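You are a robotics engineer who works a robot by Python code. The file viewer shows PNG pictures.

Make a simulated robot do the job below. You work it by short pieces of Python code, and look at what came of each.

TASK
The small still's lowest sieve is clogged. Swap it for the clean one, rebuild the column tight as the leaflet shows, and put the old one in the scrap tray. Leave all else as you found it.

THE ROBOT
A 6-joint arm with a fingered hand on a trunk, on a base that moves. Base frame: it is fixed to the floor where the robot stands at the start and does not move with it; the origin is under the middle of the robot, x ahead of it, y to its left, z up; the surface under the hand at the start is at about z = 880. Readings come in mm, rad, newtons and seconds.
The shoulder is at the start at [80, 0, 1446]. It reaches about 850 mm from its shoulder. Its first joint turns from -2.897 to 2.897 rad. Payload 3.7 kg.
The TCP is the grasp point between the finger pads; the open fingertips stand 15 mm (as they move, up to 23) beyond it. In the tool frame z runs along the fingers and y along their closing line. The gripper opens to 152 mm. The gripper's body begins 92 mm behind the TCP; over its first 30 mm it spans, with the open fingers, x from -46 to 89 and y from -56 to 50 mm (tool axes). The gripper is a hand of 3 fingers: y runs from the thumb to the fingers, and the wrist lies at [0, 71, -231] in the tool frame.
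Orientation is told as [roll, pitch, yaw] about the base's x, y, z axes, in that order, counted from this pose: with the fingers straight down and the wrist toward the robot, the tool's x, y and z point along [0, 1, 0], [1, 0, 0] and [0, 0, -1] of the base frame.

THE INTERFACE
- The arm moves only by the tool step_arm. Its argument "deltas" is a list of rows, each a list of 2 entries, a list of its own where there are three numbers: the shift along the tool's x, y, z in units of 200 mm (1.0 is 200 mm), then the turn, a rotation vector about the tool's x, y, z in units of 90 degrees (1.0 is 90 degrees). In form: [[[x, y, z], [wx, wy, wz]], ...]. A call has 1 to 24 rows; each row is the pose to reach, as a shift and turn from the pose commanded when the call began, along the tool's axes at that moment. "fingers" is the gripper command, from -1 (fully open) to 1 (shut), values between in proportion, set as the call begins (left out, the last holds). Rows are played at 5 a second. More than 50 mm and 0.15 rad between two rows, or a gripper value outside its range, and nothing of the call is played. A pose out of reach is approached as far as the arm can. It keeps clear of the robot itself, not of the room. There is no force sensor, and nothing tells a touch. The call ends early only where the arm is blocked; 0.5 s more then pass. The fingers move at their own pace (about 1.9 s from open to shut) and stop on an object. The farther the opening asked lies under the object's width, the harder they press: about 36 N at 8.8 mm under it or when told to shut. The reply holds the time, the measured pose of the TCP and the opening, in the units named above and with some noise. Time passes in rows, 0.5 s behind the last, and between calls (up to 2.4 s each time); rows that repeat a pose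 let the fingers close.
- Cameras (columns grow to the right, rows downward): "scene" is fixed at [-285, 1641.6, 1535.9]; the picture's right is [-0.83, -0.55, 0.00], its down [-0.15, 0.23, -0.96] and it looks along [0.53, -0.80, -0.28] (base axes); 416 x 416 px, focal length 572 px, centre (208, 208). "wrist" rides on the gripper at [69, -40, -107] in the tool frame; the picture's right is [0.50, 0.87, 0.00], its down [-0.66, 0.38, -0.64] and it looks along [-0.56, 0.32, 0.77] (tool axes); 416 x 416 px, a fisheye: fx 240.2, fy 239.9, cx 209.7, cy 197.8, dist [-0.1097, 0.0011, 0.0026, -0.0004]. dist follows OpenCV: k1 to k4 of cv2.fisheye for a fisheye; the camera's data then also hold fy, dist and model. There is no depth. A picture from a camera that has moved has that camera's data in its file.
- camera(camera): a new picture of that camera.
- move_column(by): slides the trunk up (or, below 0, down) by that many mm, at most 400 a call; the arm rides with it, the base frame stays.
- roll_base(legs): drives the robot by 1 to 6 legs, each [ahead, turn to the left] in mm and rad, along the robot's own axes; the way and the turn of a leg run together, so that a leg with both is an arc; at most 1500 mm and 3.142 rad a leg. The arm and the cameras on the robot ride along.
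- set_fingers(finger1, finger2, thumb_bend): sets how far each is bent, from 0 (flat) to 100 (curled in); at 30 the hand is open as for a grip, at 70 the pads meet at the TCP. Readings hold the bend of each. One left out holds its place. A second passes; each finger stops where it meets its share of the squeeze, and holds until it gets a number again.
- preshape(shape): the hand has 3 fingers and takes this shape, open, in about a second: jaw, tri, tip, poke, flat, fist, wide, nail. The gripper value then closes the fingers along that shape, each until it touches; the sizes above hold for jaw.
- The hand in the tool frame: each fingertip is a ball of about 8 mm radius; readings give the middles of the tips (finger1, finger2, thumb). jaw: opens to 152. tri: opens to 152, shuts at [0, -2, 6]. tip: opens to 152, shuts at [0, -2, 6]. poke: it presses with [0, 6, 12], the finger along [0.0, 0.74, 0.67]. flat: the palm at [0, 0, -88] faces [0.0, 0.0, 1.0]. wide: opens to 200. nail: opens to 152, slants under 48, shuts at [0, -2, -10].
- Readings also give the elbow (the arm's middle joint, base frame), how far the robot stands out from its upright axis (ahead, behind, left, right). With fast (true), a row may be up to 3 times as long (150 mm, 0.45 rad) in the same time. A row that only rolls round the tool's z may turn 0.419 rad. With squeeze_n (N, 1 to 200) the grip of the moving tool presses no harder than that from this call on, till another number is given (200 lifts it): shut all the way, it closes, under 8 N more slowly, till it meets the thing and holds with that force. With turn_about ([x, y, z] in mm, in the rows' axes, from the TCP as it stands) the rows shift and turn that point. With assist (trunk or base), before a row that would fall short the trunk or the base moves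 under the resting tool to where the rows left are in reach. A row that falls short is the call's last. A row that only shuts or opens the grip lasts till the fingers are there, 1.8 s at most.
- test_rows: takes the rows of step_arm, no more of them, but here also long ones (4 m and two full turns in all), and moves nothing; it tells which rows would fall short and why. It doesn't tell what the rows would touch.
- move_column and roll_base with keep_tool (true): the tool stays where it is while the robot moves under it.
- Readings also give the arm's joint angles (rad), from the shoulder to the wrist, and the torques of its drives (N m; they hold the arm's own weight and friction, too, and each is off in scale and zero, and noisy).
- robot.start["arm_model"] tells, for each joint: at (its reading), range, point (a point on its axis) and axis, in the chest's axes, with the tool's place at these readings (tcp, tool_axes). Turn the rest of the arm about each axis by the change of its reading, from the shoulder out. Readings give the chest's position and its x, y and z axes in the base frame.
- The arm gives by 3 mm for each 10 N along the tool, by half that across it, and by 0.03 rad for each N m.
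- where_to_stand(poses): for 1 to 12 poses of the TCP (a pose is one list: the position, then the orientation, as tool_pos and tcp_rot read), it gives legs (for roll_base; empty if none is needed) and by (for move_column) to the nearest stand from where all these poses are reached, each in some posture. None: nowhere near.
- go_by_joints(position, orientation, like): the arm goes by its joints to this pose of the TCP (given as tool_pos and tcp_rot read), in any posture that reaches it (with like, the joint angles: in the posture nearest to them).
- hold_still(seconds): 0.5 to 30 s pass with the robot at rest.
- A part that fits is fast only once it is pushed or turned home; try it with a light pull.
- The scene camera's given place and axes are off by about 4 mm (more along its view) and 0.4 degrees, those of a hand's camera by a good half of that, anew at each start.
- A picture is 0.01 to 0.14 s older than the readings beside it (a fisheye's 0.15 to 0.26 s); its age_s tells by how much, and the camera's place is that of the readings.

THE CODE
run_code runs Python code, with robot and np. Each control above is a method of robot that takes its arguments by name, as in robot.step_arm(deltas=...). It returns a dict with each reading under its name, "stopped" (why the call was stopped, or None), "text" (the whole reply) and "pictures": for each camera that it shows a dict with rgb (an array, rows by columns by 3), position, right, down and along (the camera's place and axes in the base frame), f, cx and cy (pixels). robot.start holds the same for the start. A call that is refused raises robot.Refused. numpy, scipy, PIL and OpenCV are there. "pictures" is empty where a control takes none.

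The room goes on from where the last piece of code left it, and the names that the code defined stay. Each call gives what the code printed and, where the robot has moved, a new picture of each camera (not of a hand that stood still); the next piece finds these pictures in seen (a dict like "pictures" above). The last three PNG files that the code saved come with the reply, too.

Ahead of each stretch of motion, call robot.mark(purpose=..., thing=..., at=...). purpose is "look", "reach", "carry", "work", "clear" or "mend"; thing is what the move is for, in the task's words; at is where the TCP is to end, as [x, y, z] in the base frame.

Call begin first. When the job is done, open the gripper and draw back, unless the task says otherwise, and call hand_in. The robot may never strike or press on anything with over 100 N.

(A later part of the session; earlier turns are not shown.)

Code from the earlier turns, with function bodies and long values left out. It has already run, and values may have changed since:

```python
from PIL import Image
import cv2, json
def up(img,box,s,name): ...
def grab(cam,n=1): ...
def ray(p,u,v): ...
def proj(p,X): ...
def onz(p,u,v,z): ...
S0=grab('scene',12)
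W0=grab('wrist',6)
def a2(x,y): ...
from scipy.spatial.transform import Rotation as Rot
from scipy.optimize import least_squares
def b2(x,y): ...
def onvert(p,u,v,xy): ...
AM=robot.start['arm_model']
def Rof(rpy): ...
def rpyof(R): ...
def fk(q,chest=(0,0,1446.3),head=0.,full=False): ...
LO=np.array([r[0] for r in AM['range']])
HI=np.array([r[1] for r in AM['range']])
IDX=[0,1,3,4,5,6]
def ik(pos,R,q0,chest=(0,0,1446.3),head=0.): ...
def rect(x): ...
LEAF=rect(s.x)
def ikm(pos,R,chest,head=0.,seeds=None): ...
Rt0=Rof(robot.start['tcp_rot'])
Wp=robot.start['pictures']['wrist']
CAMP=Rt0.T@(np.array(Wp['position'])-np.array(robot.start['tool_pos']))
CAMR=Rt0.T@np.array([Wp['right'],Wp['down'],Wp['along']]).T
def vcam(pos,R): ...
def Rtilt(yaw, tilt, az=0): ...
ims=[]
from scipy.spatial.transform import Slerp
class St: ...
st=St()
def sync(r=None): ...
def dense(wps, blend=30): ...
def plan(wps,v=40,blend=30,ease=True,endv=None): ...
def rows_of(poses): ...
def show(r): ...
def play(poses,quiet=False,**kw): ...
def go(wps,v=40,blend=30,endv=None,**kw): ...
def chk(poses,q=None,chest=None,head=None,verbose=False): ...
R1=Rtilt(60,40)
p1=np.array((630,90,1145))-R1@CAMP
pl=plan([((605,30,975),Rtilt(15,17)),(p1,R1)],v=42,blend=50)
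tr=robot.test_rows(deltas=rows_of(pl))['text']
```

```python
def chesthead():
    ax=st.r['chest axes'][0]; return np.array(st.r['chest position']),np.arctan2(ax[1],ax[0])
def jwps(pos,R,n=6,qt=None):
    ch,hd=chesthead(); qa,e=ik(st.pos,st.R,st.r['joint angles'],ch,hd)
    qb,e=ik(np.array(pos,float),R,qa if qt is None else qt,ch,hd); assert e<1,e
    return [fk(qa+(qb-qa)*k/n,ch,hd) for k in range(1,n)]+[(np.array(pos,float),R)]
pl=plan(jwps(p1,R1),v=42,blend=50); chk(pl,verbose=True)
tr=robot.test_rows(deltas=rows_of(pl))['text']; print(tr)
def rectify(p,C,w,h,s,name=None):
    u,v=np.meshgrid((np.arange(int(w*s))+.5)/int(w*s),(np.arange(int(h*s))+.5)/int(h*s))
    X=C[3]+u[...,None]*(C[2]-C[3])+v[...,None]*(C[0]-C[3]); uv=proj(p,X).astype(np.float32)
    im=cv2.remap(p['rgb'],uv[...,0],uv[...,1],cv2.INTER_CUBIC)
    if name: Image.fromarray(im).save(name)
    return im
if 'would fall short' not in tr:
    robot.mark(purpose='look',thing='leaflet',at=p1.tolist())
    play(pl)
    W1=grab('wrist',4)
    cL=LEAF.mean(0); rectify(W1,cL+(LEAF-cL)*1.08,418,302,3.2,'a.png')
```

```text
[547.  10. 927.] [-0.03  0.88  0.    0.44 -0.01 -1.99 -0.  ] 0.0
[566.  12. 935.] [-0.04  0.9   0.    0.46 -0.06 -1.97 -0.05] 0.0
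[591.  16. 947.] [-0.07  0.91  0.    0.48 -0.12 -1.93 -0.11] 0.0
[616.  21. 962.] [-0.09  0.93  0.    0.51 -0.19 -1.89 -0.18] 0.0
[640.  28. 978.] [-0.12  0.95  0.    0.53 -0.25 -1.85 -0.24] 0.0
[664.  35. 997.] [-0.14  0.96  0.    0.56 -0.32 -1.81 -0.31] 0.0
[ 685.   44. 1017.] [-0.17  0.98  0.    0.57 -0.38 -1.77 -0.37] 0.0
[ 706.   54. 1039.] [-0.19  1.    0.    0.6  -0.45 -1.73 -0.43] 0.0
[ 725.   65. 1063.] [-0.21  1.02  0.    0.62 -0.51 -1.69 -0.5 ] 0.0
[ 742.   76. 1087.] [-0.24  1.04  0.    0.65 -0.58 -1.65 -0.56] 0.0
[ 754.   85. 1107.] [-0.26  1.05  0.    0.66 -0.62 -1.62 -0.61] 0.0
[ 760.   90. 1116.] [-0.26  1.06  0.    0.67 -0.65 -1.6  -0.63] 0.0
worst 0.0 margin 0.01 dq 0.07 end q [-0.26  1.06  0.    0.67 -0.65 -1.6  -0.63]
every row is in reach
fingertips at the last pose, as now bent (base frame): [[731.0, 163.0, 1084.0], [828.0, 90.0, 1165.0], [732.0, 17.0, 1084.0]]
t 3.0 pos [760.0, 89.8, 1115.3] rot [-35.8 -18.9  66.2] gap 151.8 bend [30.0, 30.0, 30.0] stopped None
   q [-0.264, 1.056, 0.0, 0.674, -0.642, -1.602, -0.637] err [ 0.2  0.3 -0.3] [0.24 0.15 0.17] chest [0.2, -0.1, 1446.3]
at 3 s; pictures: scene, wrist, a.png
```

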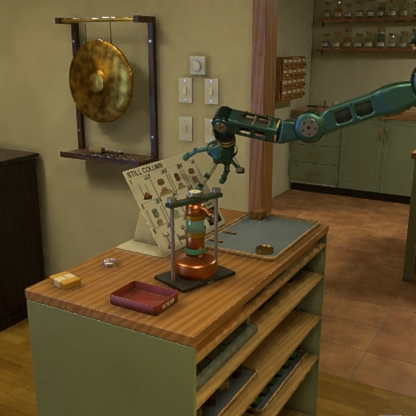

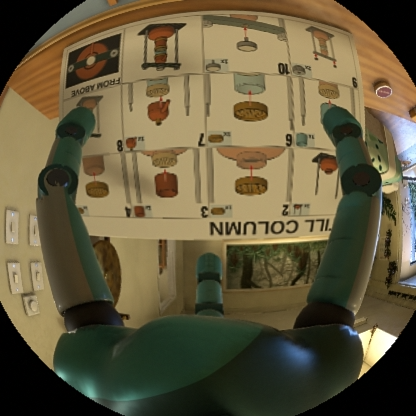

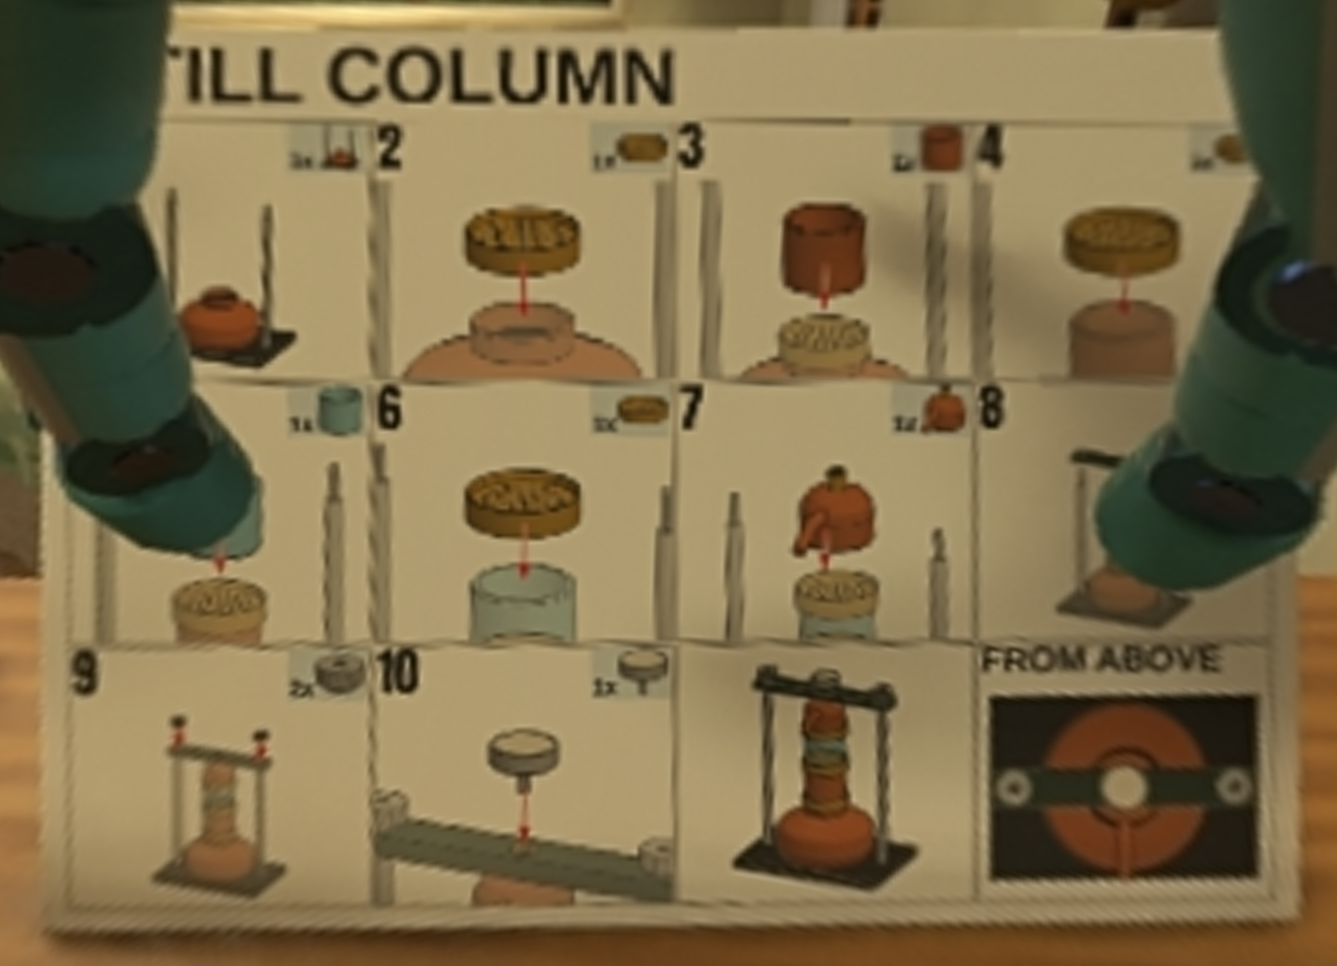

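```python
# closed-form IK (elbow down, unflipped wrist)
a_=np.array(AM['point']); LU=np.linalg.norm(a_[3]-a_[1]); LF=np.linalg.norm(a_[5]-a_[3])
TA=np.array(AM['tool_axes']).T; WT=TA.T@(a_[5]-np.array(AM['tcp'])); print(LU,LF,WT)
pit=lambda v: np.arctan2(v[2],np.hypot(v[0],v[1]))
pU0=pit(a_[3]-a_[1]); pF0=pit(a_[5]-a_[3]); pA0=pit(np.array(AM['axis'][4])); F7=TA.T@np.array(AM['axis'][6]); X7=TA.T@np.array(AM['axis'][5])
def cik(pos,R,S,head=0.):
    w=np.array(pos)+R@WT-np.array(S); r=np.hypot(w[0],w[1]); d=np.linalg.norm(w); b=np.arctan2(w[1],w[0])
    if d>=LU+LF: return None
    l=np.arctan2(w[2],r); pU=l-np.arccos((LU**2+d*d-LF**2)/(2*LU*d)); pF=l+np.arccos((LF**2+d*d-LU**2)/(2*LF*d))
    q2=AM['at'][1]+pU-pU0; q4=AM['at'][3]+(pF-pU)-(pF0-pU0); pA=pF+pA0-pF0
    A=np.array([np.cos(pA)*np.cos(b),np.cos(pA)*np.sin(b),np.sin(pA)]); n0=np.array([np.sin(b),-np.cos(b),0]); f=R@F7
    n=np.cross(f,A); n/=np.linalg.norm(n); q6=-np.arccos(np.clip(A@f,-1,1))
    q5=np.arctan2(np.cross(n0,n)@A,n0@n); x=R@X7; q7=AM['at'][6]+np.arctan2(np.cross(n,x)@f,n@x)
    return np.array([-((b-head+np.pi)%(2*np.pi)-np.pi),q2,0,q4,q5,q6,q7])
print(cik(st.pos,st.R,(80,0,1446.3)),st.r['joint angles'])
def okq(q,m=0.04): return q is not None and np.minimum(q-LO,HI-q)[IDX].min()>m and q[3]>0.36
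def Rz(Y): return Rof([0,0,np.radians(Y)])
def yrange(P_,S):
    b=np.degrees(np.arctan2(P_[1]-S[1],P_[0]-S[0])); ok=[b+p for p in range(-180,0,2) if okq(cik(P_,Rz(b+p),S))]
    return (round(ok[0]),round(ok[-1]),len(ok)*2) if ok else None
for D in range(440,660,20): print(D,[yrange((D,0,1135),(0,0,z)) for z in (1480,1446,1400)],[yrange((D,0,895),(0,0,z)) for z in (1480,1446,1400,1330,1260)])
# base outline from the first wrist picture
pts=[(90,130),(93,150),(105,172),(130,189),(165,194),(200,189),(235,174),(270,148)]
for z in (100,200,300,400): print(z,[tuple(onz(W0,x/2.4,y/2.4,z)[:2].round()) for x,y in pts])
up(W0['rgb'],(20,0,170,100),7,'a.png')
```

```text
343.11633595618844 264.0712403878924 [   0.023   70.723 -230.493]
[-0.264  1.059  0.     0.665 -0.646 -1.6   -0.63 ] [-0.264, 1.056, 0.0, 0.674, -0.642, -1.602, -0.637]
440 [(-166, -120, 48), (-164, -136, 30), None] [(-172, -48, 126), (-172, -42, 132), (-170, -74, 98), (-168, -94, 76), (-166, -114, 54)]
460 [(-166, -116, 52), (-164, -128, 38), None] [(-172, -68, 106), (-172, -44, 130), (-170, -66, 106), (-168, -90, 80), (-166, -110, 58)]
480 [(-166, -110, 58), (-166, -120, 48), (-162, -142, 22)] [(-172, -86, 88), (-172, -66, 108), (-170, -34, 138), (-170, -86, 86), (-168, -104, 66)]
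500 [(-166, -104, 64), (-166, -114, 54), (-164, -128, 38)] [(-172, -102, 72), (-172, -84, 90), (-170, -60, 112), (-170, -78, 94), (-168, -98, 72)]
520 [(-168, -98, 72), (-166, -106, 62), (-164, -118, 48)] [(-174, -118, 58), (-172, -100, 74), (-172, -78, 96), (-170, -48, 112), (-168, -92, 78)]
540 [(-168, -90, 80), (-166, -98, 70), (-166, -110, 58)] [(-174, -138, 38), (-172, -116, 58), (-172, -94, 80), (-170, -68, 104), (-168, -82, 88)]
560 [(-168, -64, 106), (-168, -88, 82), (-166, -100, 68)] [(-174, -168, 8), (-172, -134, 40), (-172, -110, 64), (-170, -86, 86), (-168, -68, 102)]
580 [(-168, -82, 88), (-168, -78, 92), (-166, -74, 88)] [None, (-174, -160, 16), (-172, -128, 46), (-170, -102, 70), (-170, -86, 86)]
600 [(-170, -98, 74), (-168, -94, 76), (-168, -90, 80)] [None, None, (-172, -150, 24), (-170, -118, 54), (-170, -102, 70)]
620 [(-170, -114, 58), (-170, -110, 62), (-168, -106, 64)] [None, None, None, (-172, -138, 36), (-170, -118, 54)]
640 [(-170, -132, 40), (-170, -128, 44), (-168, -124, 46)] [None, None, None, (-172, -172, 2), (-170, -138, 34)]
100 [(np.float64(-307.0), np.float64(-220.0)), (np.float64(-271.0), np.float64(-264.0)), (np.float64(-205.0), np.float64(-307.0)), (np.float64(-110.0), np.float64(-329.0)), (np.float64(-9.0), np.float64(-317.0)), (np.float64(72.0), np.float64(-285.0)), (np.float64(135.0), np.float64(-235.0)), (np.float64(182.0), np.float64(-167.0))]
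200 [(np.float64(-220.0), np.float64(-188.0)), (np.float64(-188.0), np.float64(-227.0)), (np.float64(-129.0), np.float64(-266.0)), (np.float64(-45.0), np.float64(-285.0)), (np.float64(45.0), np.float64(-274.0)), (np.float64(118.0), np.float64(-246.0)), (np.float64(174.0), np.float64(-201.0)), (np.float64(216.0), np.float64(-140.0))]
300 [(np.float64(-134.0), np.float64(-155.0)), (np.float64(-105.0), np.float64(-190.0)), (np.float64(-53.0), np.float64(-224.0)), (np.float64(21.0), np.float64(-241.0)), (np.float64(100.0), np.float64(-232.0)), (np.float64(164.0), np.float64(-206.0)), (np.float64(213.0), np.float64(-167.0)), (np.float64(250.0), np.float64(-114.0))]
400 [(np.float64(-47.0), np.float64(-123.0)), (np.float64(-22.0), np.float64(-154.0)), (np.float64(22.0), np.float64(-183.0)), (np.float64(86.0), np.float64(-197.0)), (np.float64(155.0), np.float64(-189.0)), (np.float64(209.0), np.float64(-167.0)), (np.float64(253.0), np.float64(-134.0)), (np.float64(284.0), np.float64(-87.0))]
at 3 s; pictures: a.png
```

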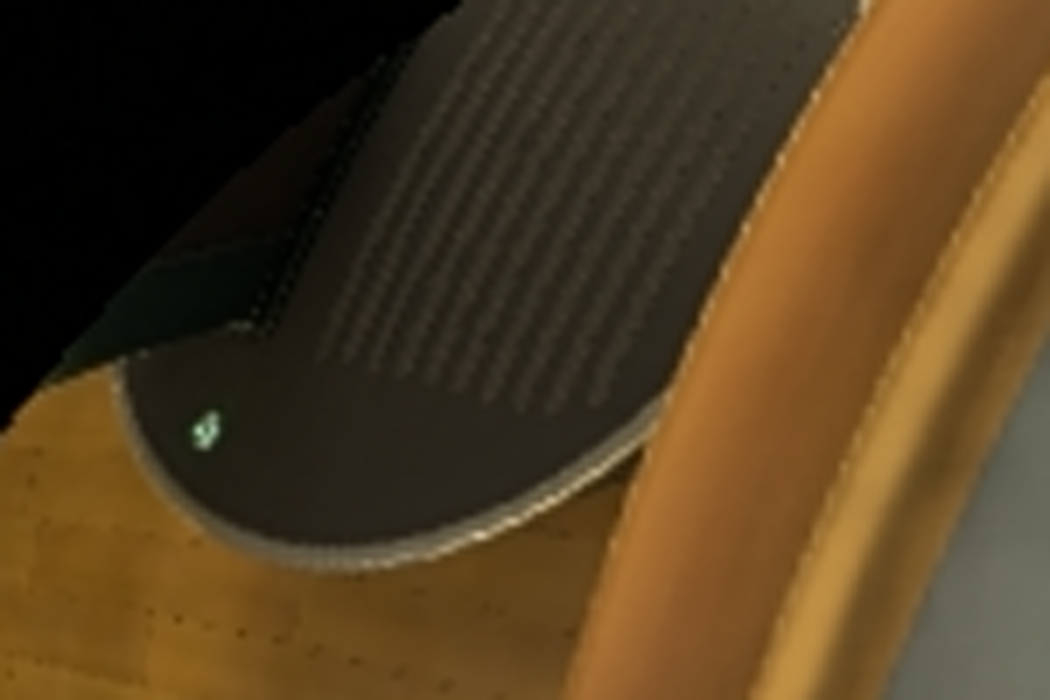

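```python
def circ(c,r,n=48):
    t=np.linspace(0,2*np.pi,n); return np.array(c,float)+r*np.stack([np.cos(t),np.sin(t),0*t],-1)
def draw(im,p,pts,col,s=1,off=(0,0)):
    uv=(proj(p,pts)-np.array(off)+.5)*s-.5
    cv2.polylines(im,[(uv*16).round().astype(np.int32)],False,col,1,cv2.LINE_AA,4)
ims=[]
S_=(80,0,1480)
for P_,Y,t in [((690,300,1200),-115,20),((660,320,1200),-120,10),((610,350,1195),-115,0),((600,370,1175),-115,0)]:
    R=Rtilt(Y,t,25); print(cik(P_,R,S_))
    v=vcam(np.array(P_),R); im=W0['rgb'].copy()
    for c,r in [((600,370,1140),18),((578,293,1130),12),((622,447,1130),12),((578,293,1118),12),((622,447,1118),12),((600,370,1060),28),((600,370,965),30),((600,370,930),65)]: draw(im,v,circ(c,r),(255,0,0))
    ims.append(im)
Image.fromarray(np.vstack([np.hstack(ims[:2]),np.hstack(ims[2:])])).save('a.png')
```

```text
[-0.379  0.964  0.     1.063  0.514 -1.175  2.317]
[-0.444  1.04   0.     0.971  0.393 -1.256  2.527]
[-0.519  1.105  0.     0.857  0.388 -1.377  2.567]
[-0.558  1.09   0.     0.812  0.371 -1.308  2.579]
at 3 s; pictures: a.png
```

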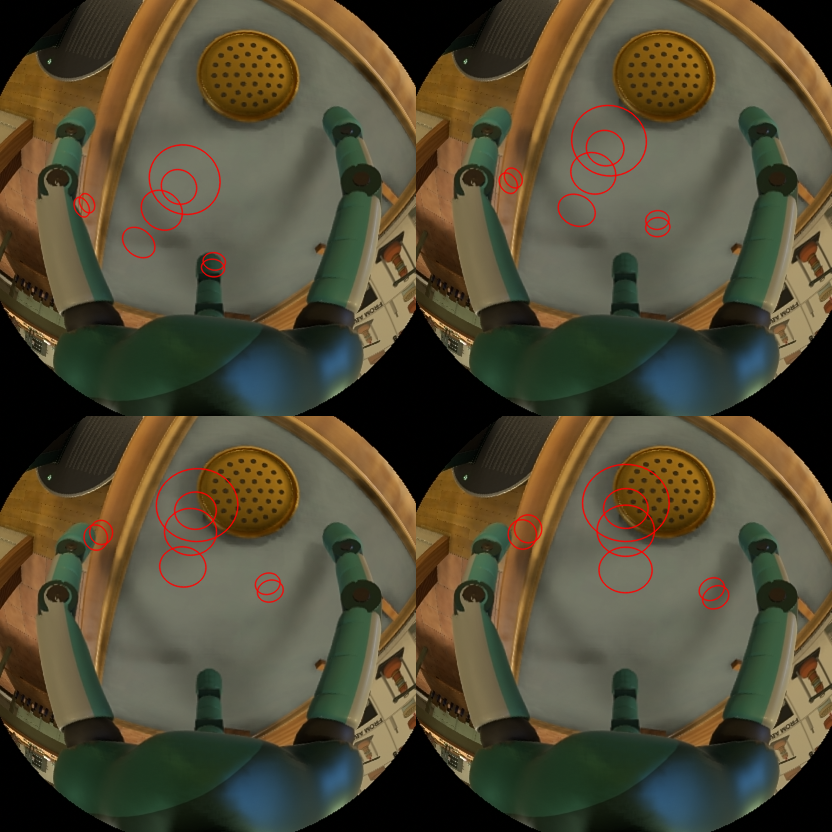

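```python
def Sof():
    ch,hd=chesthead(); return ch+80*np.array([np.cos(hd),np.sin(hd),0]),hd
def tips(pos,R,ft=None): return np.array(ft if ft is not None else st.r['fingertips'])@R.T+pos
p2=np.array((665,320,1200.)); R2=Rtilt(-120,10,25)
robot.mark(purpose='reach',thing='gauge on the still',at=p2.tolist())
r=robot.move_column(by=33); st.r=r; st.pos=st.pos+[0,0,33]; show(r)
S,hd=Sof(); qt=cik(p2,R2,S,hd)
pl=plan(jwps(p2,R2,n=10,qt=qt),v=45,blend=50); chk(pl)
for p,R in pl[::2]: print(p.round(),tips(p,R).round().tolist())
tr=robot.test_rows(deltas=rows_of(pl[:22]))['text']; print(len(pl),tr)
```

```text
t 4.1 pos [759.1, 90.9, 1146.8] rot [-35.8 -18.9  66.2] gap 151.8 bend [30.0, 30.0, 30.0] stopped None
   q [-0.264, 1.052, 0.0, 0.686, -0.642, -1.611, -0.641] err [-0.7  1.4 -1.8] [0.24 0.15 0.12] chest [1.2, -0.4, 1476.6]
worst 0.0 margin 0.39 dq 0.13 end q [-0.44  1.06  0.    0.94  0.4  -1.25  2.52]
[ 763.   92. 1152.] [[737.0, 167.0, 1122.0], [830.0, 89.0, 1203.0], [734.0, 22.0, 1117.0]]
[ 778.  106. 1166.] [[767.0, 188.0, 1145.0], [836.0, 87.0, 1224.0], [745.0, 46.0, 1119.0]]
[ 790.  119. 1183.] [[795.0, 203.0, 1175.0], [836.0, 80.0, 1243.0], [755.0, 74.0, 1122.0]]
[ 798.  128. 1197.] [[817.0, 210.0, 1206.0], [828.0, 73.0, 1253.0], [763.0, 101.0, 1126.0]]
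[ 800.  136. 1208.] [[832.0, 210.0, 1233.0], [815.0, 66.0, 1254.0], [768.0, 128.0, 1131.0]]
[ 797.  142. 1214.] [[840.0, 203.0, 1254.0], [796.0, 64.0, 1246.0], [770.0, 155.0, 1136.0]]
[ 789.  151. 1216.] [[841.0, 193.0, 1267.0], [773.0, 69.0, 1231.0], [769.0, 183.0, 1141.0]]
[ 778.  162. 1213.] [[836.0, 184.0, 1271.0], [747.0, 84.0, 1212.0], [765.0, 212.0, 1147.0]]
[ 763.  179. 1207.] [[824.0, 177.0, 1266.0], [719.0, 109.0, 1193.0], [760.0, 242.0, 1153.0]]
[ 746.  200. 1201.] [[807.0, 177.0, 1254.0], [689.0, 143.0, 1175.0], [752.0, 273.0, 1160.0]]
[ 725.  228. 1195.] [[785.0, 185.0, 1237.0], [659.0, 187.0, 1164.0], [741.0, 306.0, 1170.0]]
[ 703.  261. 1193.] [[758.0, 202.0, 1219.0], [628.0, 238.0, 1162.0], [729.0, 340.0, 1182.0]]
[ 679.  299. 1197.] [[726.0, 229.0, 1204.0], [598.0, 291.0, 1172.0], [715.0, 374.0, 1197.0]]
[ 665.  320. 1200.] [[708.0, 247.0, 1196.0], [583.0, 321.0, 1181.0], [707.0, 392.0, 1206.0]]
27 every row is in reach
fingertips at the last pose, as now bent (base frame): [[771.0, 194.0, 1227.0], [642.0, 212.0, 1162.0], [734.0, 324.0, 1175.0]]
at 4 s; pictures: scene, wrist
```

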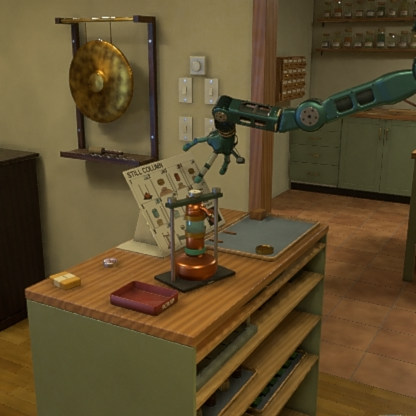

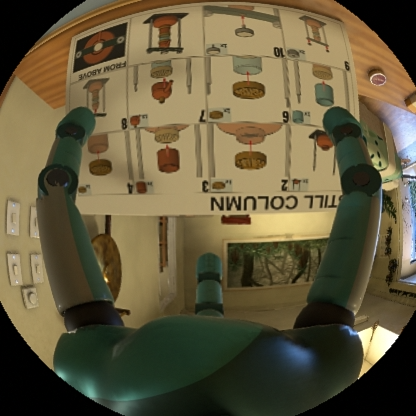

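```python
W1b=grab('wrist',3); rectify(W1b,cL+(LEAF-cL)*1.08,418,302,3.0,'a.png')
play(pl)
W2=grab('wrist',4); r2=st.r
up(W2['rgb'],(60,70,300,280),4.5,'b.png')
```

```text
t 10.5 pos [665.0, 320.4, 1199.8] rot [   5.7    7.9 -119.4] gap 151.8 bend [30.0, 30.0, 30.0] stopped None
   q [-0.442, 1.061, 0.0, 0.935, 0.396, -1.246, 2.517] err [ 0.   0.4 -0.2] [-0.21  0.17  0.19] chest [-0.9, -0.0, 1477.4]
at 11 s; pictures: scene, wrist, a.png, b.png
```

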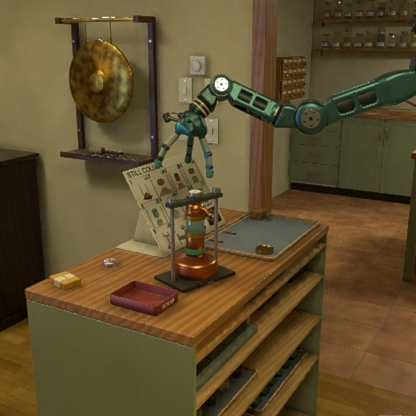

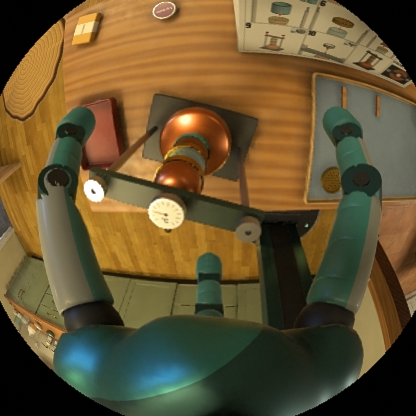

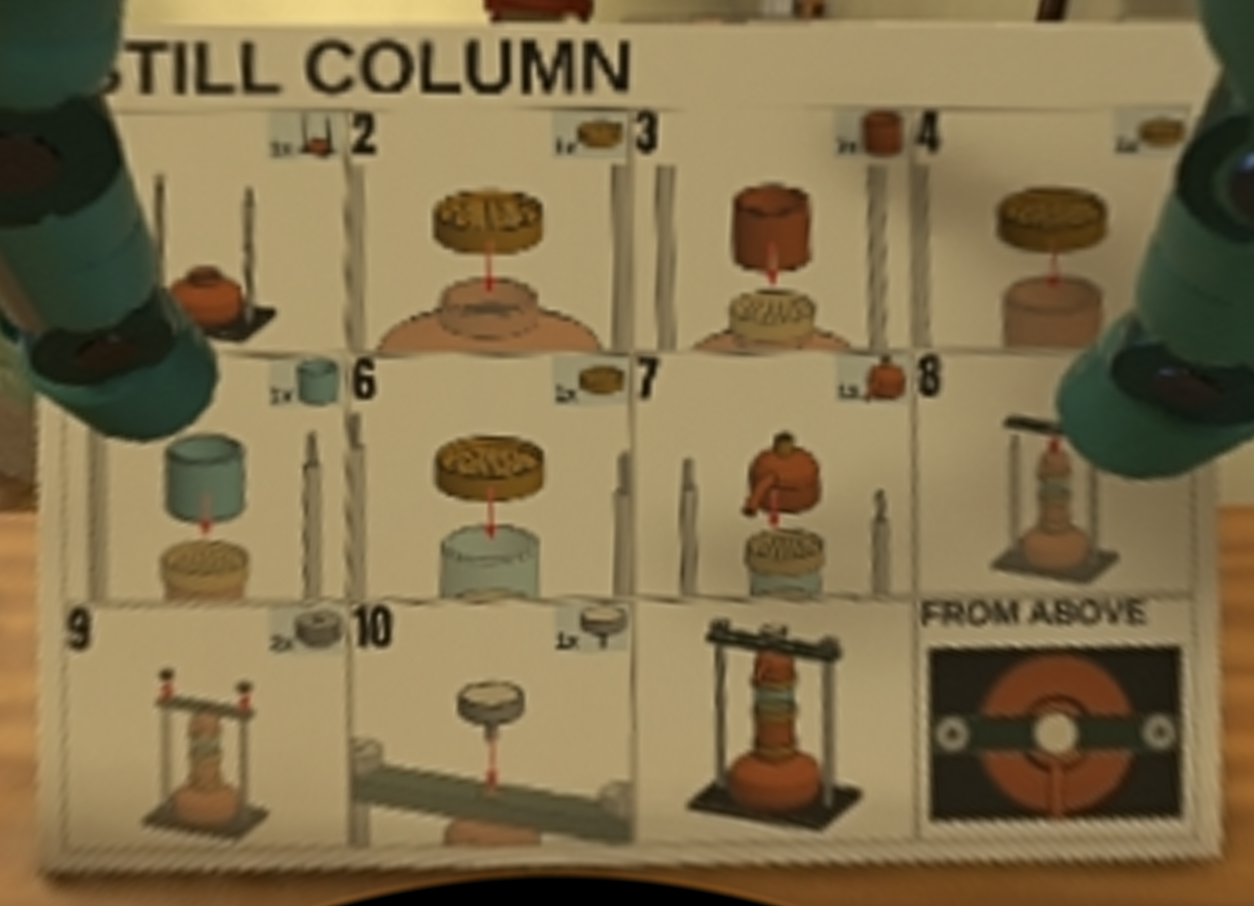

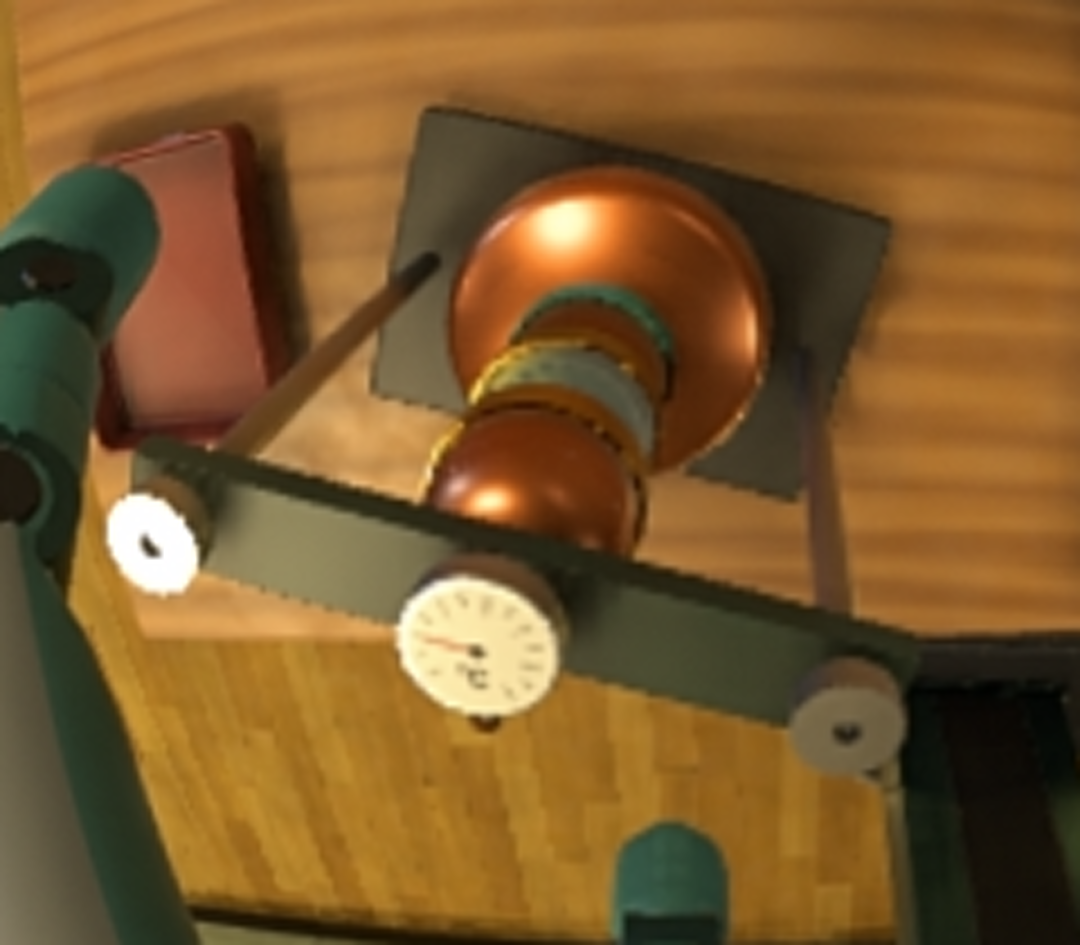

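```python
def grab(cam,n=8):
    ps=[robot.camera(camera=cam)['pictures'][cam] for i in range(n)]
    p=dict(ps[-1]); f=np.mean([q['rgb'].astype(float) for q in ps],0); p['rgb']=np.clip(f+.5,0,255).astype(np.uint8); p['f64']=f
    p['position']=np.mean([q['position'] for q in ps],0); p['sd']=np.std([q['position'] for q in ps],0)
    M=Rot.from_matrix([np.array([q['right'],q['down'],q['along']]).T for q in ps]); p['sdr']=np.degrees((M*M.mean().inv()).as_rotvec().std(0)); p['right'],p['down'],p['along']=M.mean().as_matrix().T
    p['pixsd']=np.std([q['rgb'].astype(float) for q in ps],0).mean()
    p['cmd']=(st.pos.copy(),st.R.copy()); p['r']=st.r
    return p
W2=grab('wrist',12); print(W2['position'],W2['sd'],W2['sdr'],W2['pixsd'])
print(robot.camera(camera='wrist')['text'])
M=np.array([W2['right'],W2['down'],W2['along']]).T
print(Rof(st.r['tcp_rot']).T@(W2['position']-st.r['tool_pos']), Rof(st.r['tcp_rot']).T@M)
def tri(obs):
    A=np.zeros((3,3));b=np.zeros(3)
    for p,uv in obs:
        d=ray(p,*uv); Pm=np.eye(3)-np.outer(d,d); A+=Pm; b+=Pm@np.array(p['position'])
    X=np.linalg.solve(A,b); return X,[ (proj(p,X)-uv).round(2) for p,uv in obs]
def w2(x,y): return (60+(x+.5)/4.5-.5,70+(y+.5)/4.5-.5)
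print('dial',tri([(W2,w2(477,650)),(S0,b2(597,324))]))
print('nutR',tri([(W2,w2(847,723)),(S0,b2(745,305))]))
print('nutL',tri([(W2,w2(151,543)),(S0,b2(433,374))]))
print('base far R',tri([(W2,w2(797,498)),(S0,b2(878,892))]))
print('base L',tri([(W2,w2(428,108)),(S0,b2(310,925))]))
print('base F',tri([(W2,w2(371,393)),(S0,b2(518,1018))]))
def sphere_outline(p,c,r,n=40):
    o=np.array(p['position']); d=c-o; D=np.linalg.norm(d); d/=D; e1=np.cross(d,[.3,.5,.8]); e1/=np.linalg.norm(e1); e2=np.cross(d,e1)
    t=np.linspace(0,2*np.pi,n); rr=r*np.sqrt(1-(r/D)**2); return c-d*r*r/D+rr*(np.outer(np.cos(t),e1)+np.outer(np.sin(t),e2))
im=cv2.resize(W2['rgb'][90:300,40:380],None,fx=3.5,fy=3.5,interpolation=cv2.INTER_CUBIC)
for c in tips(np.array(st.r['tool_pos']),Rof(st.r['tcp_rot']),[[73,42,6],[-73,42,6],[0,-84,6]]): draw(im,W2,sphere_outline(W2,c,8),(255,0,0),3.5,(40,90))
Image.fromarray(im).save('a.png')
```

```text
[ 726.5  312.9 1317.6] [0. 0. 0.] [0. 0. 0.] 3.7839535174825087
taken
[  68.297  -39.641 -107.142] [[ 0.5   -0.663 -0.557]
 [ 0.866  0.384  0.32 ]
 [ 0.002 -0.643  0.766]]
dial (array([ 599.05 ,  366.568, 1138.835]), [array([-0.53, -0.72]), array([ 0.25, -0.07])])
nutR (array([ 579.762,  287.452, 1132.791]), [array([-0.32, -0.48]), array([ 0.13, -0.08])])
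nutL (array([ 619.073,  447.273, 1133.091]), [array([-1.13, -1.3 ]), array([0.67, 0.01])])
base far R (array([511.093, 288.139, 887.516]), [array([-0.28, -0.42]), array([ 0.28, -0.1 ])])
base L (array([688.114, 447.078, 886.824]), [array([-0.6, -0.7]), array([0.63, 0.1 ])])
base F (array([558.585, 480.28 , 890.077]), [array([-0.51, -0.64]), array([ 0.6 , -0.02])])
at 11 s; pictures: a.png
```

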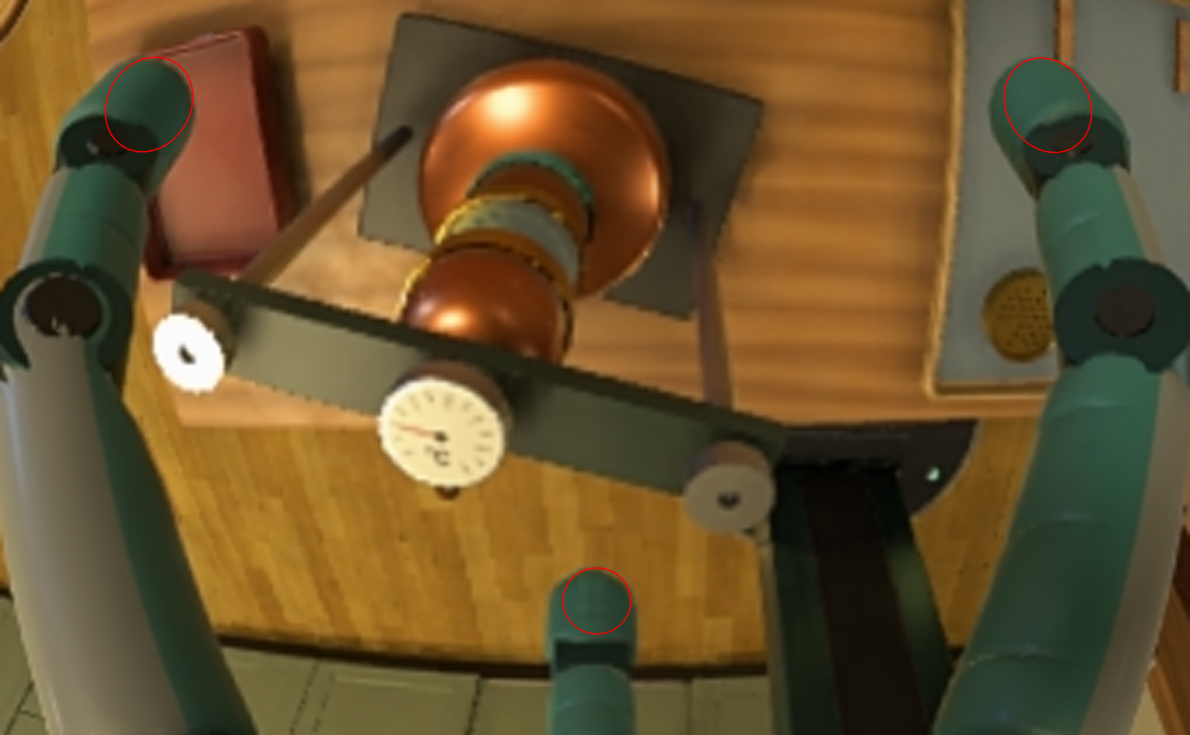

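```python
def gv(gap): return float(np.clip(1-2*gap/152,-1,1))
FT=[]  # (bend, fingertips) log
LOG=[]
_play=play
def play(poses,quiet=False,**kw):
    r=_play(poses,quiet,**kw); FT.append((r['bend'],r['fingertips'],r['finger_gap'])); LOG.append((st.pos.copy(),st.R.copy(),{k:v for k,v in r.items() if k not in('pictures','text')},{k:v for k,v in r['pictures'].get('wrist',{}).items() if k!='rgb'})); return r
p3=np.array((580,288,1168.)); R3=Rz(-135)
pl=plan([(p3,R3)],v=30); chk(pl)
robot.mark(purpose='reach',thing='near nut',at=[580,288,1141])
r=play(pl,fingers=gv(76))
W3=grab('wrist',10); S3=grab('scene',16)
print(r['fingertips'],r['pictures']['wrist']['position'],W3['position'])
up(W3['rgb'],(20,40,320,260),4,'a.png'); up(S3['rgb'],(160,150,240,230),12,'b.png')
```

```text
worst 0.0 margin 0.1 dq 0.11 end q [-0.49  0.84  0.    1.36  0.19 -1.52  2.9 ]
t 12.2 pos [577.5, 289.0, 1167.6] rot [   0.2    0.  -135.1] gap 74.3 bend [51.0, 51.0, 50.0] stopped None
   q [-0.49, 0.829, 0.0, 1.37, 0.185, -1.524, 2.904] err [-2.5  1.  -0.4] [-0.12 -0.12 -0.1 ] chest [-0.9, -0.2, 1477.4]
Traceback (most recent call last):
  File "code14", line 13, in <module>
    print(r['fingertips'],r['pictures']['wrist']['position'],W3['position'])
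                          ~~~~~~~~~~~~~^^^^^^^^^
KeyError: 'wrist'
at 12 s; pictures: scene, wrist
```

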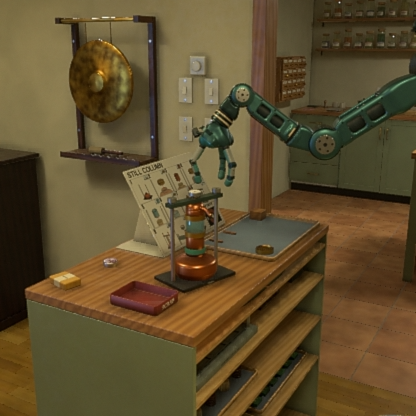

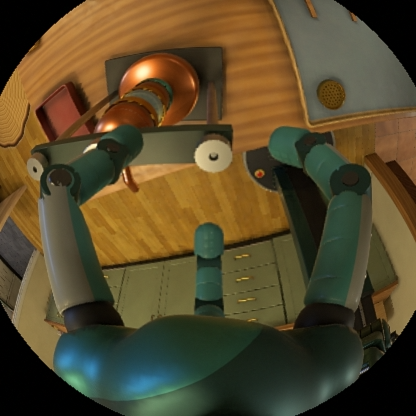

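```python
print(r['text']); print(W3['position'], seen['wrist']['position'])
for W in (W0,W1,W1b,W2,W3):
    M=np.array([W['right'],W['down'],W['along']]).T
    if 'cmd' in W: print('cmd',W['cmd'][1].T@(W['position']-W['cmd'][0]),'meas',Rof(W['r']['tcp_rot']).T@(W['position']-W['r']['tool_pos']), np.degrees(Rot.from_matrix(W['cmd'][1].T@M@CAMR.T).as_rotvec()))
print(fk(r['joint angles'],(0,0,1477.2))[0], fk(r2['joint angles'],(0,0,1477.2))[0])
print(robot.test_rows(deltas=[[[0,0,0],[0,0,0]]])['text'])
up(W3['rgb'],(20,40,320,260),4,'a.png'); up(S3['rgb'],(160,150,240,230),12,'b.png')
```

```text
t: 12.2
tool_pos: [577.5, 289.0, 1167.6]
tcp_rot: [0.003, 0.0, -2.358]
finger_gap: 74.3
shape: jaw
bend: [51.0, 51.0, 50.0]
fingertips: [[38.2, 21.6, 6.9], [-38.0, 21.8, 5.8], [-0.3, -47.4, 6.8]]
joint angles: [-0.49, 0.829, 0.0, 1.37, 0.185, -1.524, 2.904]
joint torques: [0.74, 15.76, 0.52, 1.67, 0.07, 0.6, -0.04]
elbow: [325.3, 128.9, 1269.9]
joints allow a turn about the tool's z of: [0.0, -1.571]
trunk travel left (down, up): [-839.0, 1.0]
robot x, y, heading: [0.0, -1.5, 0.006]
stands out: [685.0, 268.0, 353.0, 304.0]
chest position: [-0.9, -0.2, 1477.4]
chest axes: [[1.0, 0.0, 0.0], [0.0, 1.0, 0.0], [0.0, 0.0, 1.0]]
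[ 654.9  268.6 1275.7] [ 654.9  268.6 1275.7]
cmd [  68.064  -40.673 -106.656] meas [  68.297  -39.641 -107.142] [-0.079 -0.056 -0.246]
cmd [  66.68   -39.244 -107.7  ] meas [  69.406  -40.43  -107.892] [-0.097  0.231  0.106]
[ 578.124  288.263 1167.377] [ 663.688  320.393 1200.158]
every row is in reach
fingertips at the last pose, as now bent (base frame): [[590.0, 246.0, 1162.0], [537.0, 300.0, 1162.0], [612.0, 322.0, 1162.0]]
at 12 s; pictures: scene, wrist, a.png, b.png
```

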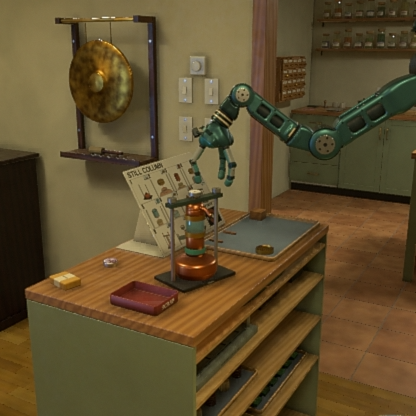

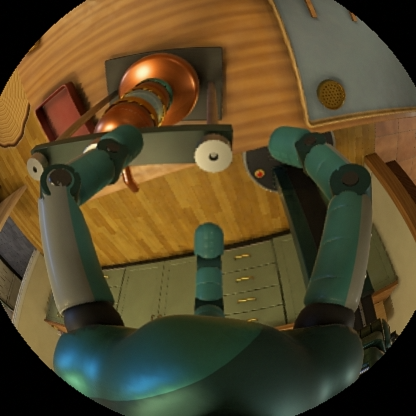

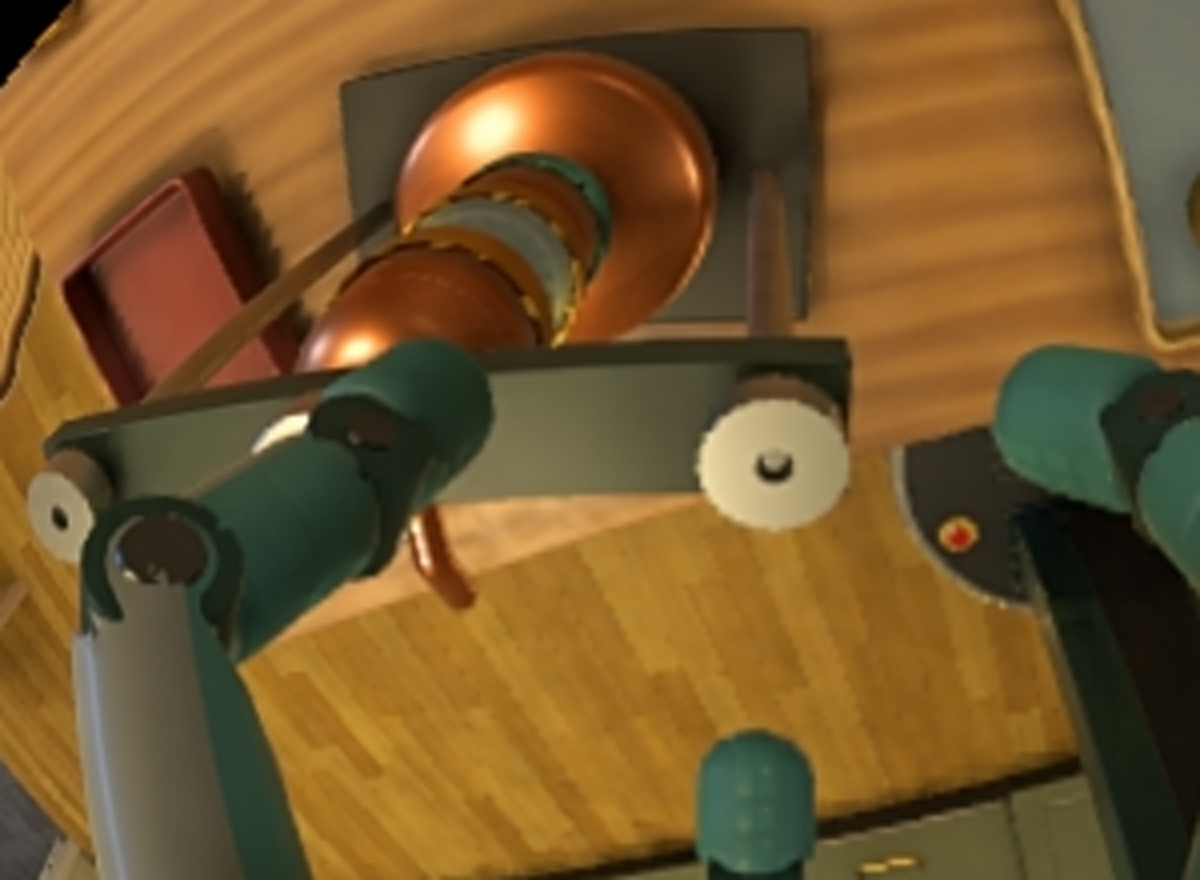

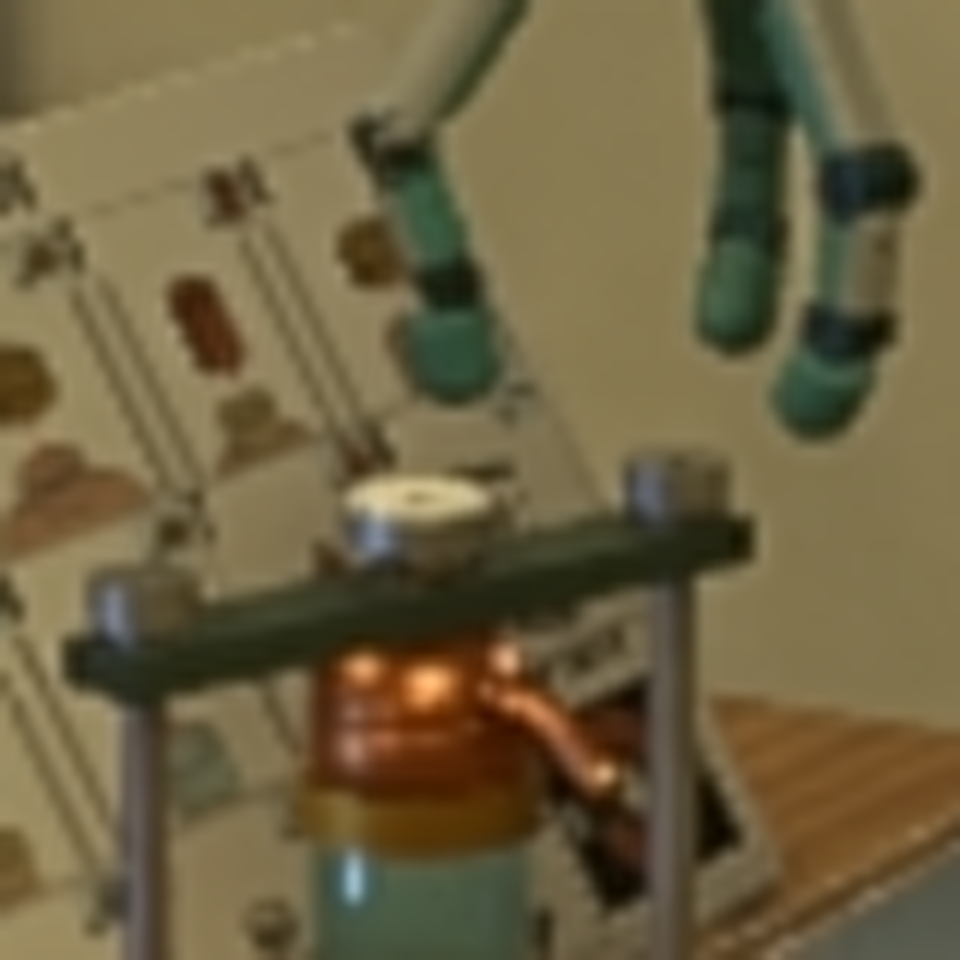

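```python
from scipy.ndimage import map_coordinates, gaussian_filter
def edges(p,pts,w=2.5,thr=6,pol=None,mask=None,ch=None):
    # pts: dense 3D polyline; returns idx, observed pixel, normal, strength
    uv=proj(p,pts); tg=np.gradient(uv,axis=0); tg/=np.linalg.norm(tg,axis=1)[:,None]+1e-12; nr=np.stack([tg[:,1],-tg[:,0]],-1)
    F=p.get('fs')
    if F is None: F=p['fs']=gaussian_filter(p.get('f64',p['rgb'].astype(float)),(.5,.5,0))
    s=np.arange(-w,w+.01,.1); out=[]
    for i in range(len(pts)):
        if mask is not None and not mask[i]: continue
        prof=0
        for dt in(-.7,0,.7):
            q=uv[i]+np.outer(s,nr[i])+dt*tg[i]
            prof=prof+np.stack([map_coordinates(F[...,c],[q[:,1],q[:,0]],order=1,mode='nearest') for c in range(3)],-1)/3
        g=gaussian_filter(np.gradient(prof,.1,axis=0),(3,0))
        m=np.linalg.norm(g,axis=1) if ch is None else g@np.array(ch,float)
        if pol is not None: m=m*(np.sign(g.sum(1))==pol)
        k=np.argmax(m)
        if m[k]<thr or k<2 or k>len(s)-3: continue
        out.append((i,uv[i]+s[k]*nr[i],nr[i],m[k]))
    if not out: return np.zeros(0,int),np.zeros((0,2)),np.zeros((0,2)),np.zeros(0)
    return np.array([o[0] for o in out]),np.array([o[1] for o in out]),np.array([o[2] for o in out]),np.array([o[3] for o in out])
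def fitcirc(ps,c,r,w=2.5,fixr=False,fixz=False,masks=None,it=3,n=60,**kw):
    x=np.r_[c,r].astype(float); free=[0,1]+([] if fixz else [2])+([] if fixr else [3])
    for k in range(it):
        E=[edges(p,circ(x[:3],x[3],n),w if k==0 else min(w,1.6),mask=None if masks is None else masks[j],**kw) for j,p in enumerate(ps)]
        def f(y):
            z=x.copy(); z[free]=y; C=circ(z[:3],z[3],n)
            return np.concatenate([((proj(p,C[e[0]])-e[1])*e[2]).sum(1) for p,e in zip(ps,E)])
        s=least_squares(f,x[free],loss='cauchy',f_scale=.3); x[free]=s.x
    return x,round(float(np.median(np.abs(s.fun))),2),len(s.fun)
def w3(x,y): return (20+(x+.5)/4-.5,40+(y+.5)/4-.5)
for nm,a,b in [('nutR',w2(847,720),w3(774,464)),('nutL',w2(151,543),w3(60,516)),('baseL',w2(428,108),w3(341,84)),('baseR',w2(890,220),w3(809,29)),('baseFR',w2(797,498),w3(808,318))]:
    print(nm,tri([(W2,a),(W3,b)]))
for p in (W2,W3):
    X=onz(p,*(w2(847,720) if p is W2 else w3(774,464)),1133); print('nutR',fitcirc([p],X,11.5,fixz=True))
    X=onz(p,*(w2(151,543) if p is W2 else w3(60,516)),1133); print('nutL',fitcirc([p],X,11.5,fixz=True))
print('dial',fitcirc([W2],onz(W2,*w2(477,645),1139),15,fixz=True))
def overlay(p,curves,box,s,name=None):
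    x0,y0,x1,y1=box; im=cv2.resize(p['rgb'][y0:y1,x0:x1],None,fx=s,fy=s,interpolation=cv2.INTER_CUBIC)
    cols=[(255,0,0),(0,255,255),(255,255,0),(255,0,255),(0,255,0)]
    for i,c in enumerate(curves): draw(im,p,c,cols[i%5],s,(x0,y0))
    if name: Image.fromarray(im).save(name)
    return im
T3=tips(np.array([578.2,288.5,1167.5]),R3,[[38.1,21.8,6.3],[-38.1,21.8,6.3],[0,-47.3,6.3]])
overlay(S3,[sphere_outline(S3,c,8) for c in T3]+[circ((580,287.5,1133),11.5),circ((580,287.5,1121),11.5),circ((619,447,1133),11.5),circ((619,447,1121),11.5),circ((599,367,1139),15.5)],(160,150,240,230),12,'b.png')
overlay(W3,[sphere_outline(W3,c,8) for c in T3]+[circ((580,287.5,1133),11.5),circ((580,287.5,1121),11.5)],(90,110,320,260),5,'a.png')
```

```text
nutR (array([ 572.636,  287.051, 1125.691]), [array([-1.03,  1.29]), array([ 0.92, -2.16])])
nutL (array([ 616.887,  446.799, 1132.742]), [array([-0.2 ,  0.38]), array([ 0.1 , -0.48])])
baseL (array([686.262, 446.815, 884.418]), [array([-0.08,  0.07]), array([ 0.06, -0.09])])
baseR (array([634.387, 251.442, 857.886]), [array([ 0.21, -0.1 ]), array([-0.19,  0.16])])
baseFR (array([497.18 , 286.62 , 862.884]), [array([-0.28,  0.24]), array([ 0.23, -0.35])])
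nutR (array([ 576.695,  286.792, 1133.   ,   12.893]), 0.21, 55)
nutL (array([ 616.914,  446.533, 1133.   ,   13.192]), 0.1, 60)
nutR (array([ 574.684,  287.363, 1133.   ,   12.987]), 0.11, 60)
nutL (array([ 616.169,  447.631, 1133.   ,   12.885]), 0.09, 51)
dial (array([ 598.473,  366.388, 1139.   ,   17.495]), 0.11, 60)
at 12 s; pictures: b.png, a.png
```

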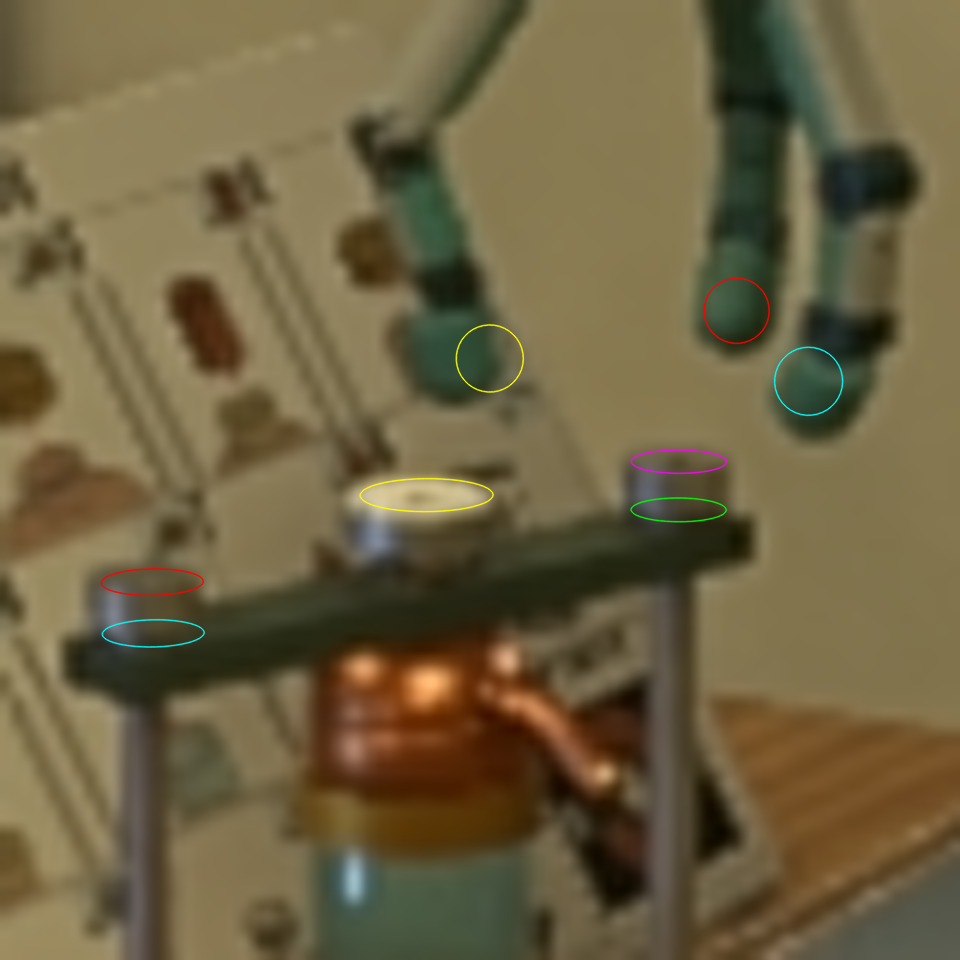

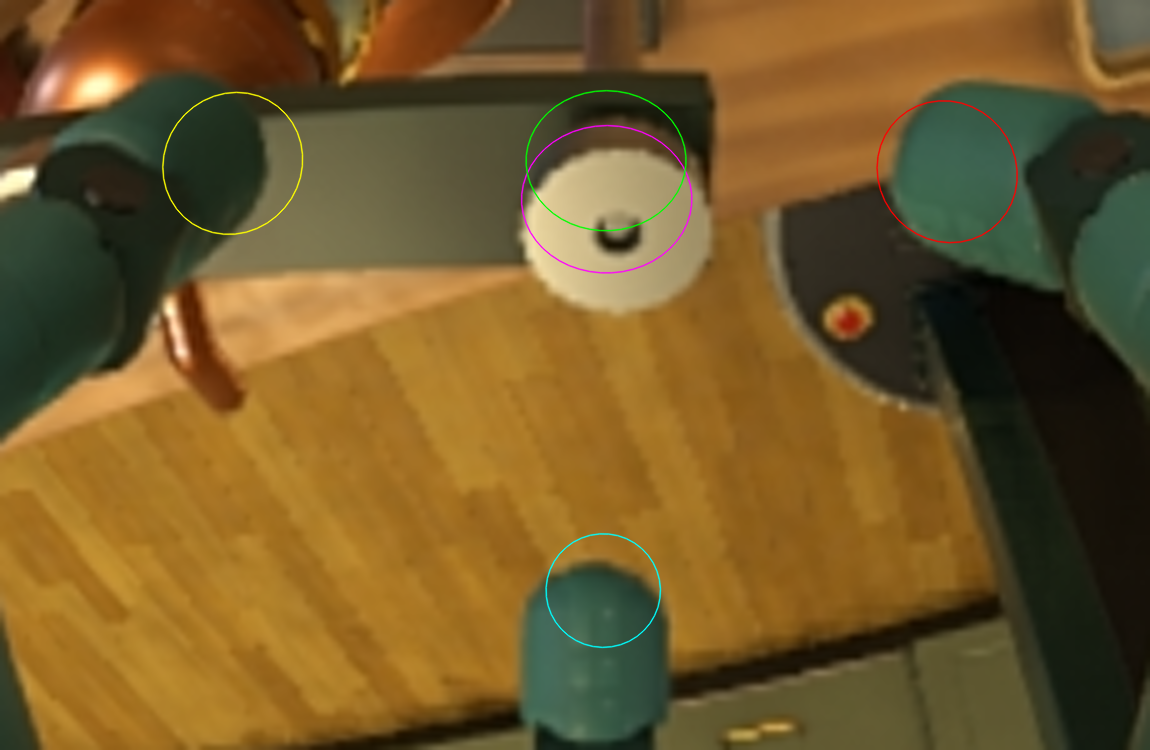

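```python
W3b=grab('wrist',10); print(W3b['position'],W3b['age_s'],W3['age_s'],np.abs(W3b['f64']-W3['f64']).mean())
X=onz(W3b,*w3(774,464),1133); print('nutR',fitcirc([W3b],X,13,fixz=True))
overlay(W3b,[sphere_outline(W3b,c,8) for c in T3],(90,110,320,260),5,'a.png')
```

```text
[ 654.9  268.6 1275.7] 0.198 0.198 1.6554329234467458
nutR (array([ 574.682,  287.356, 1133.   ,   12.987]), 0.11, 60)
at 12 s; pictures: a.png
```

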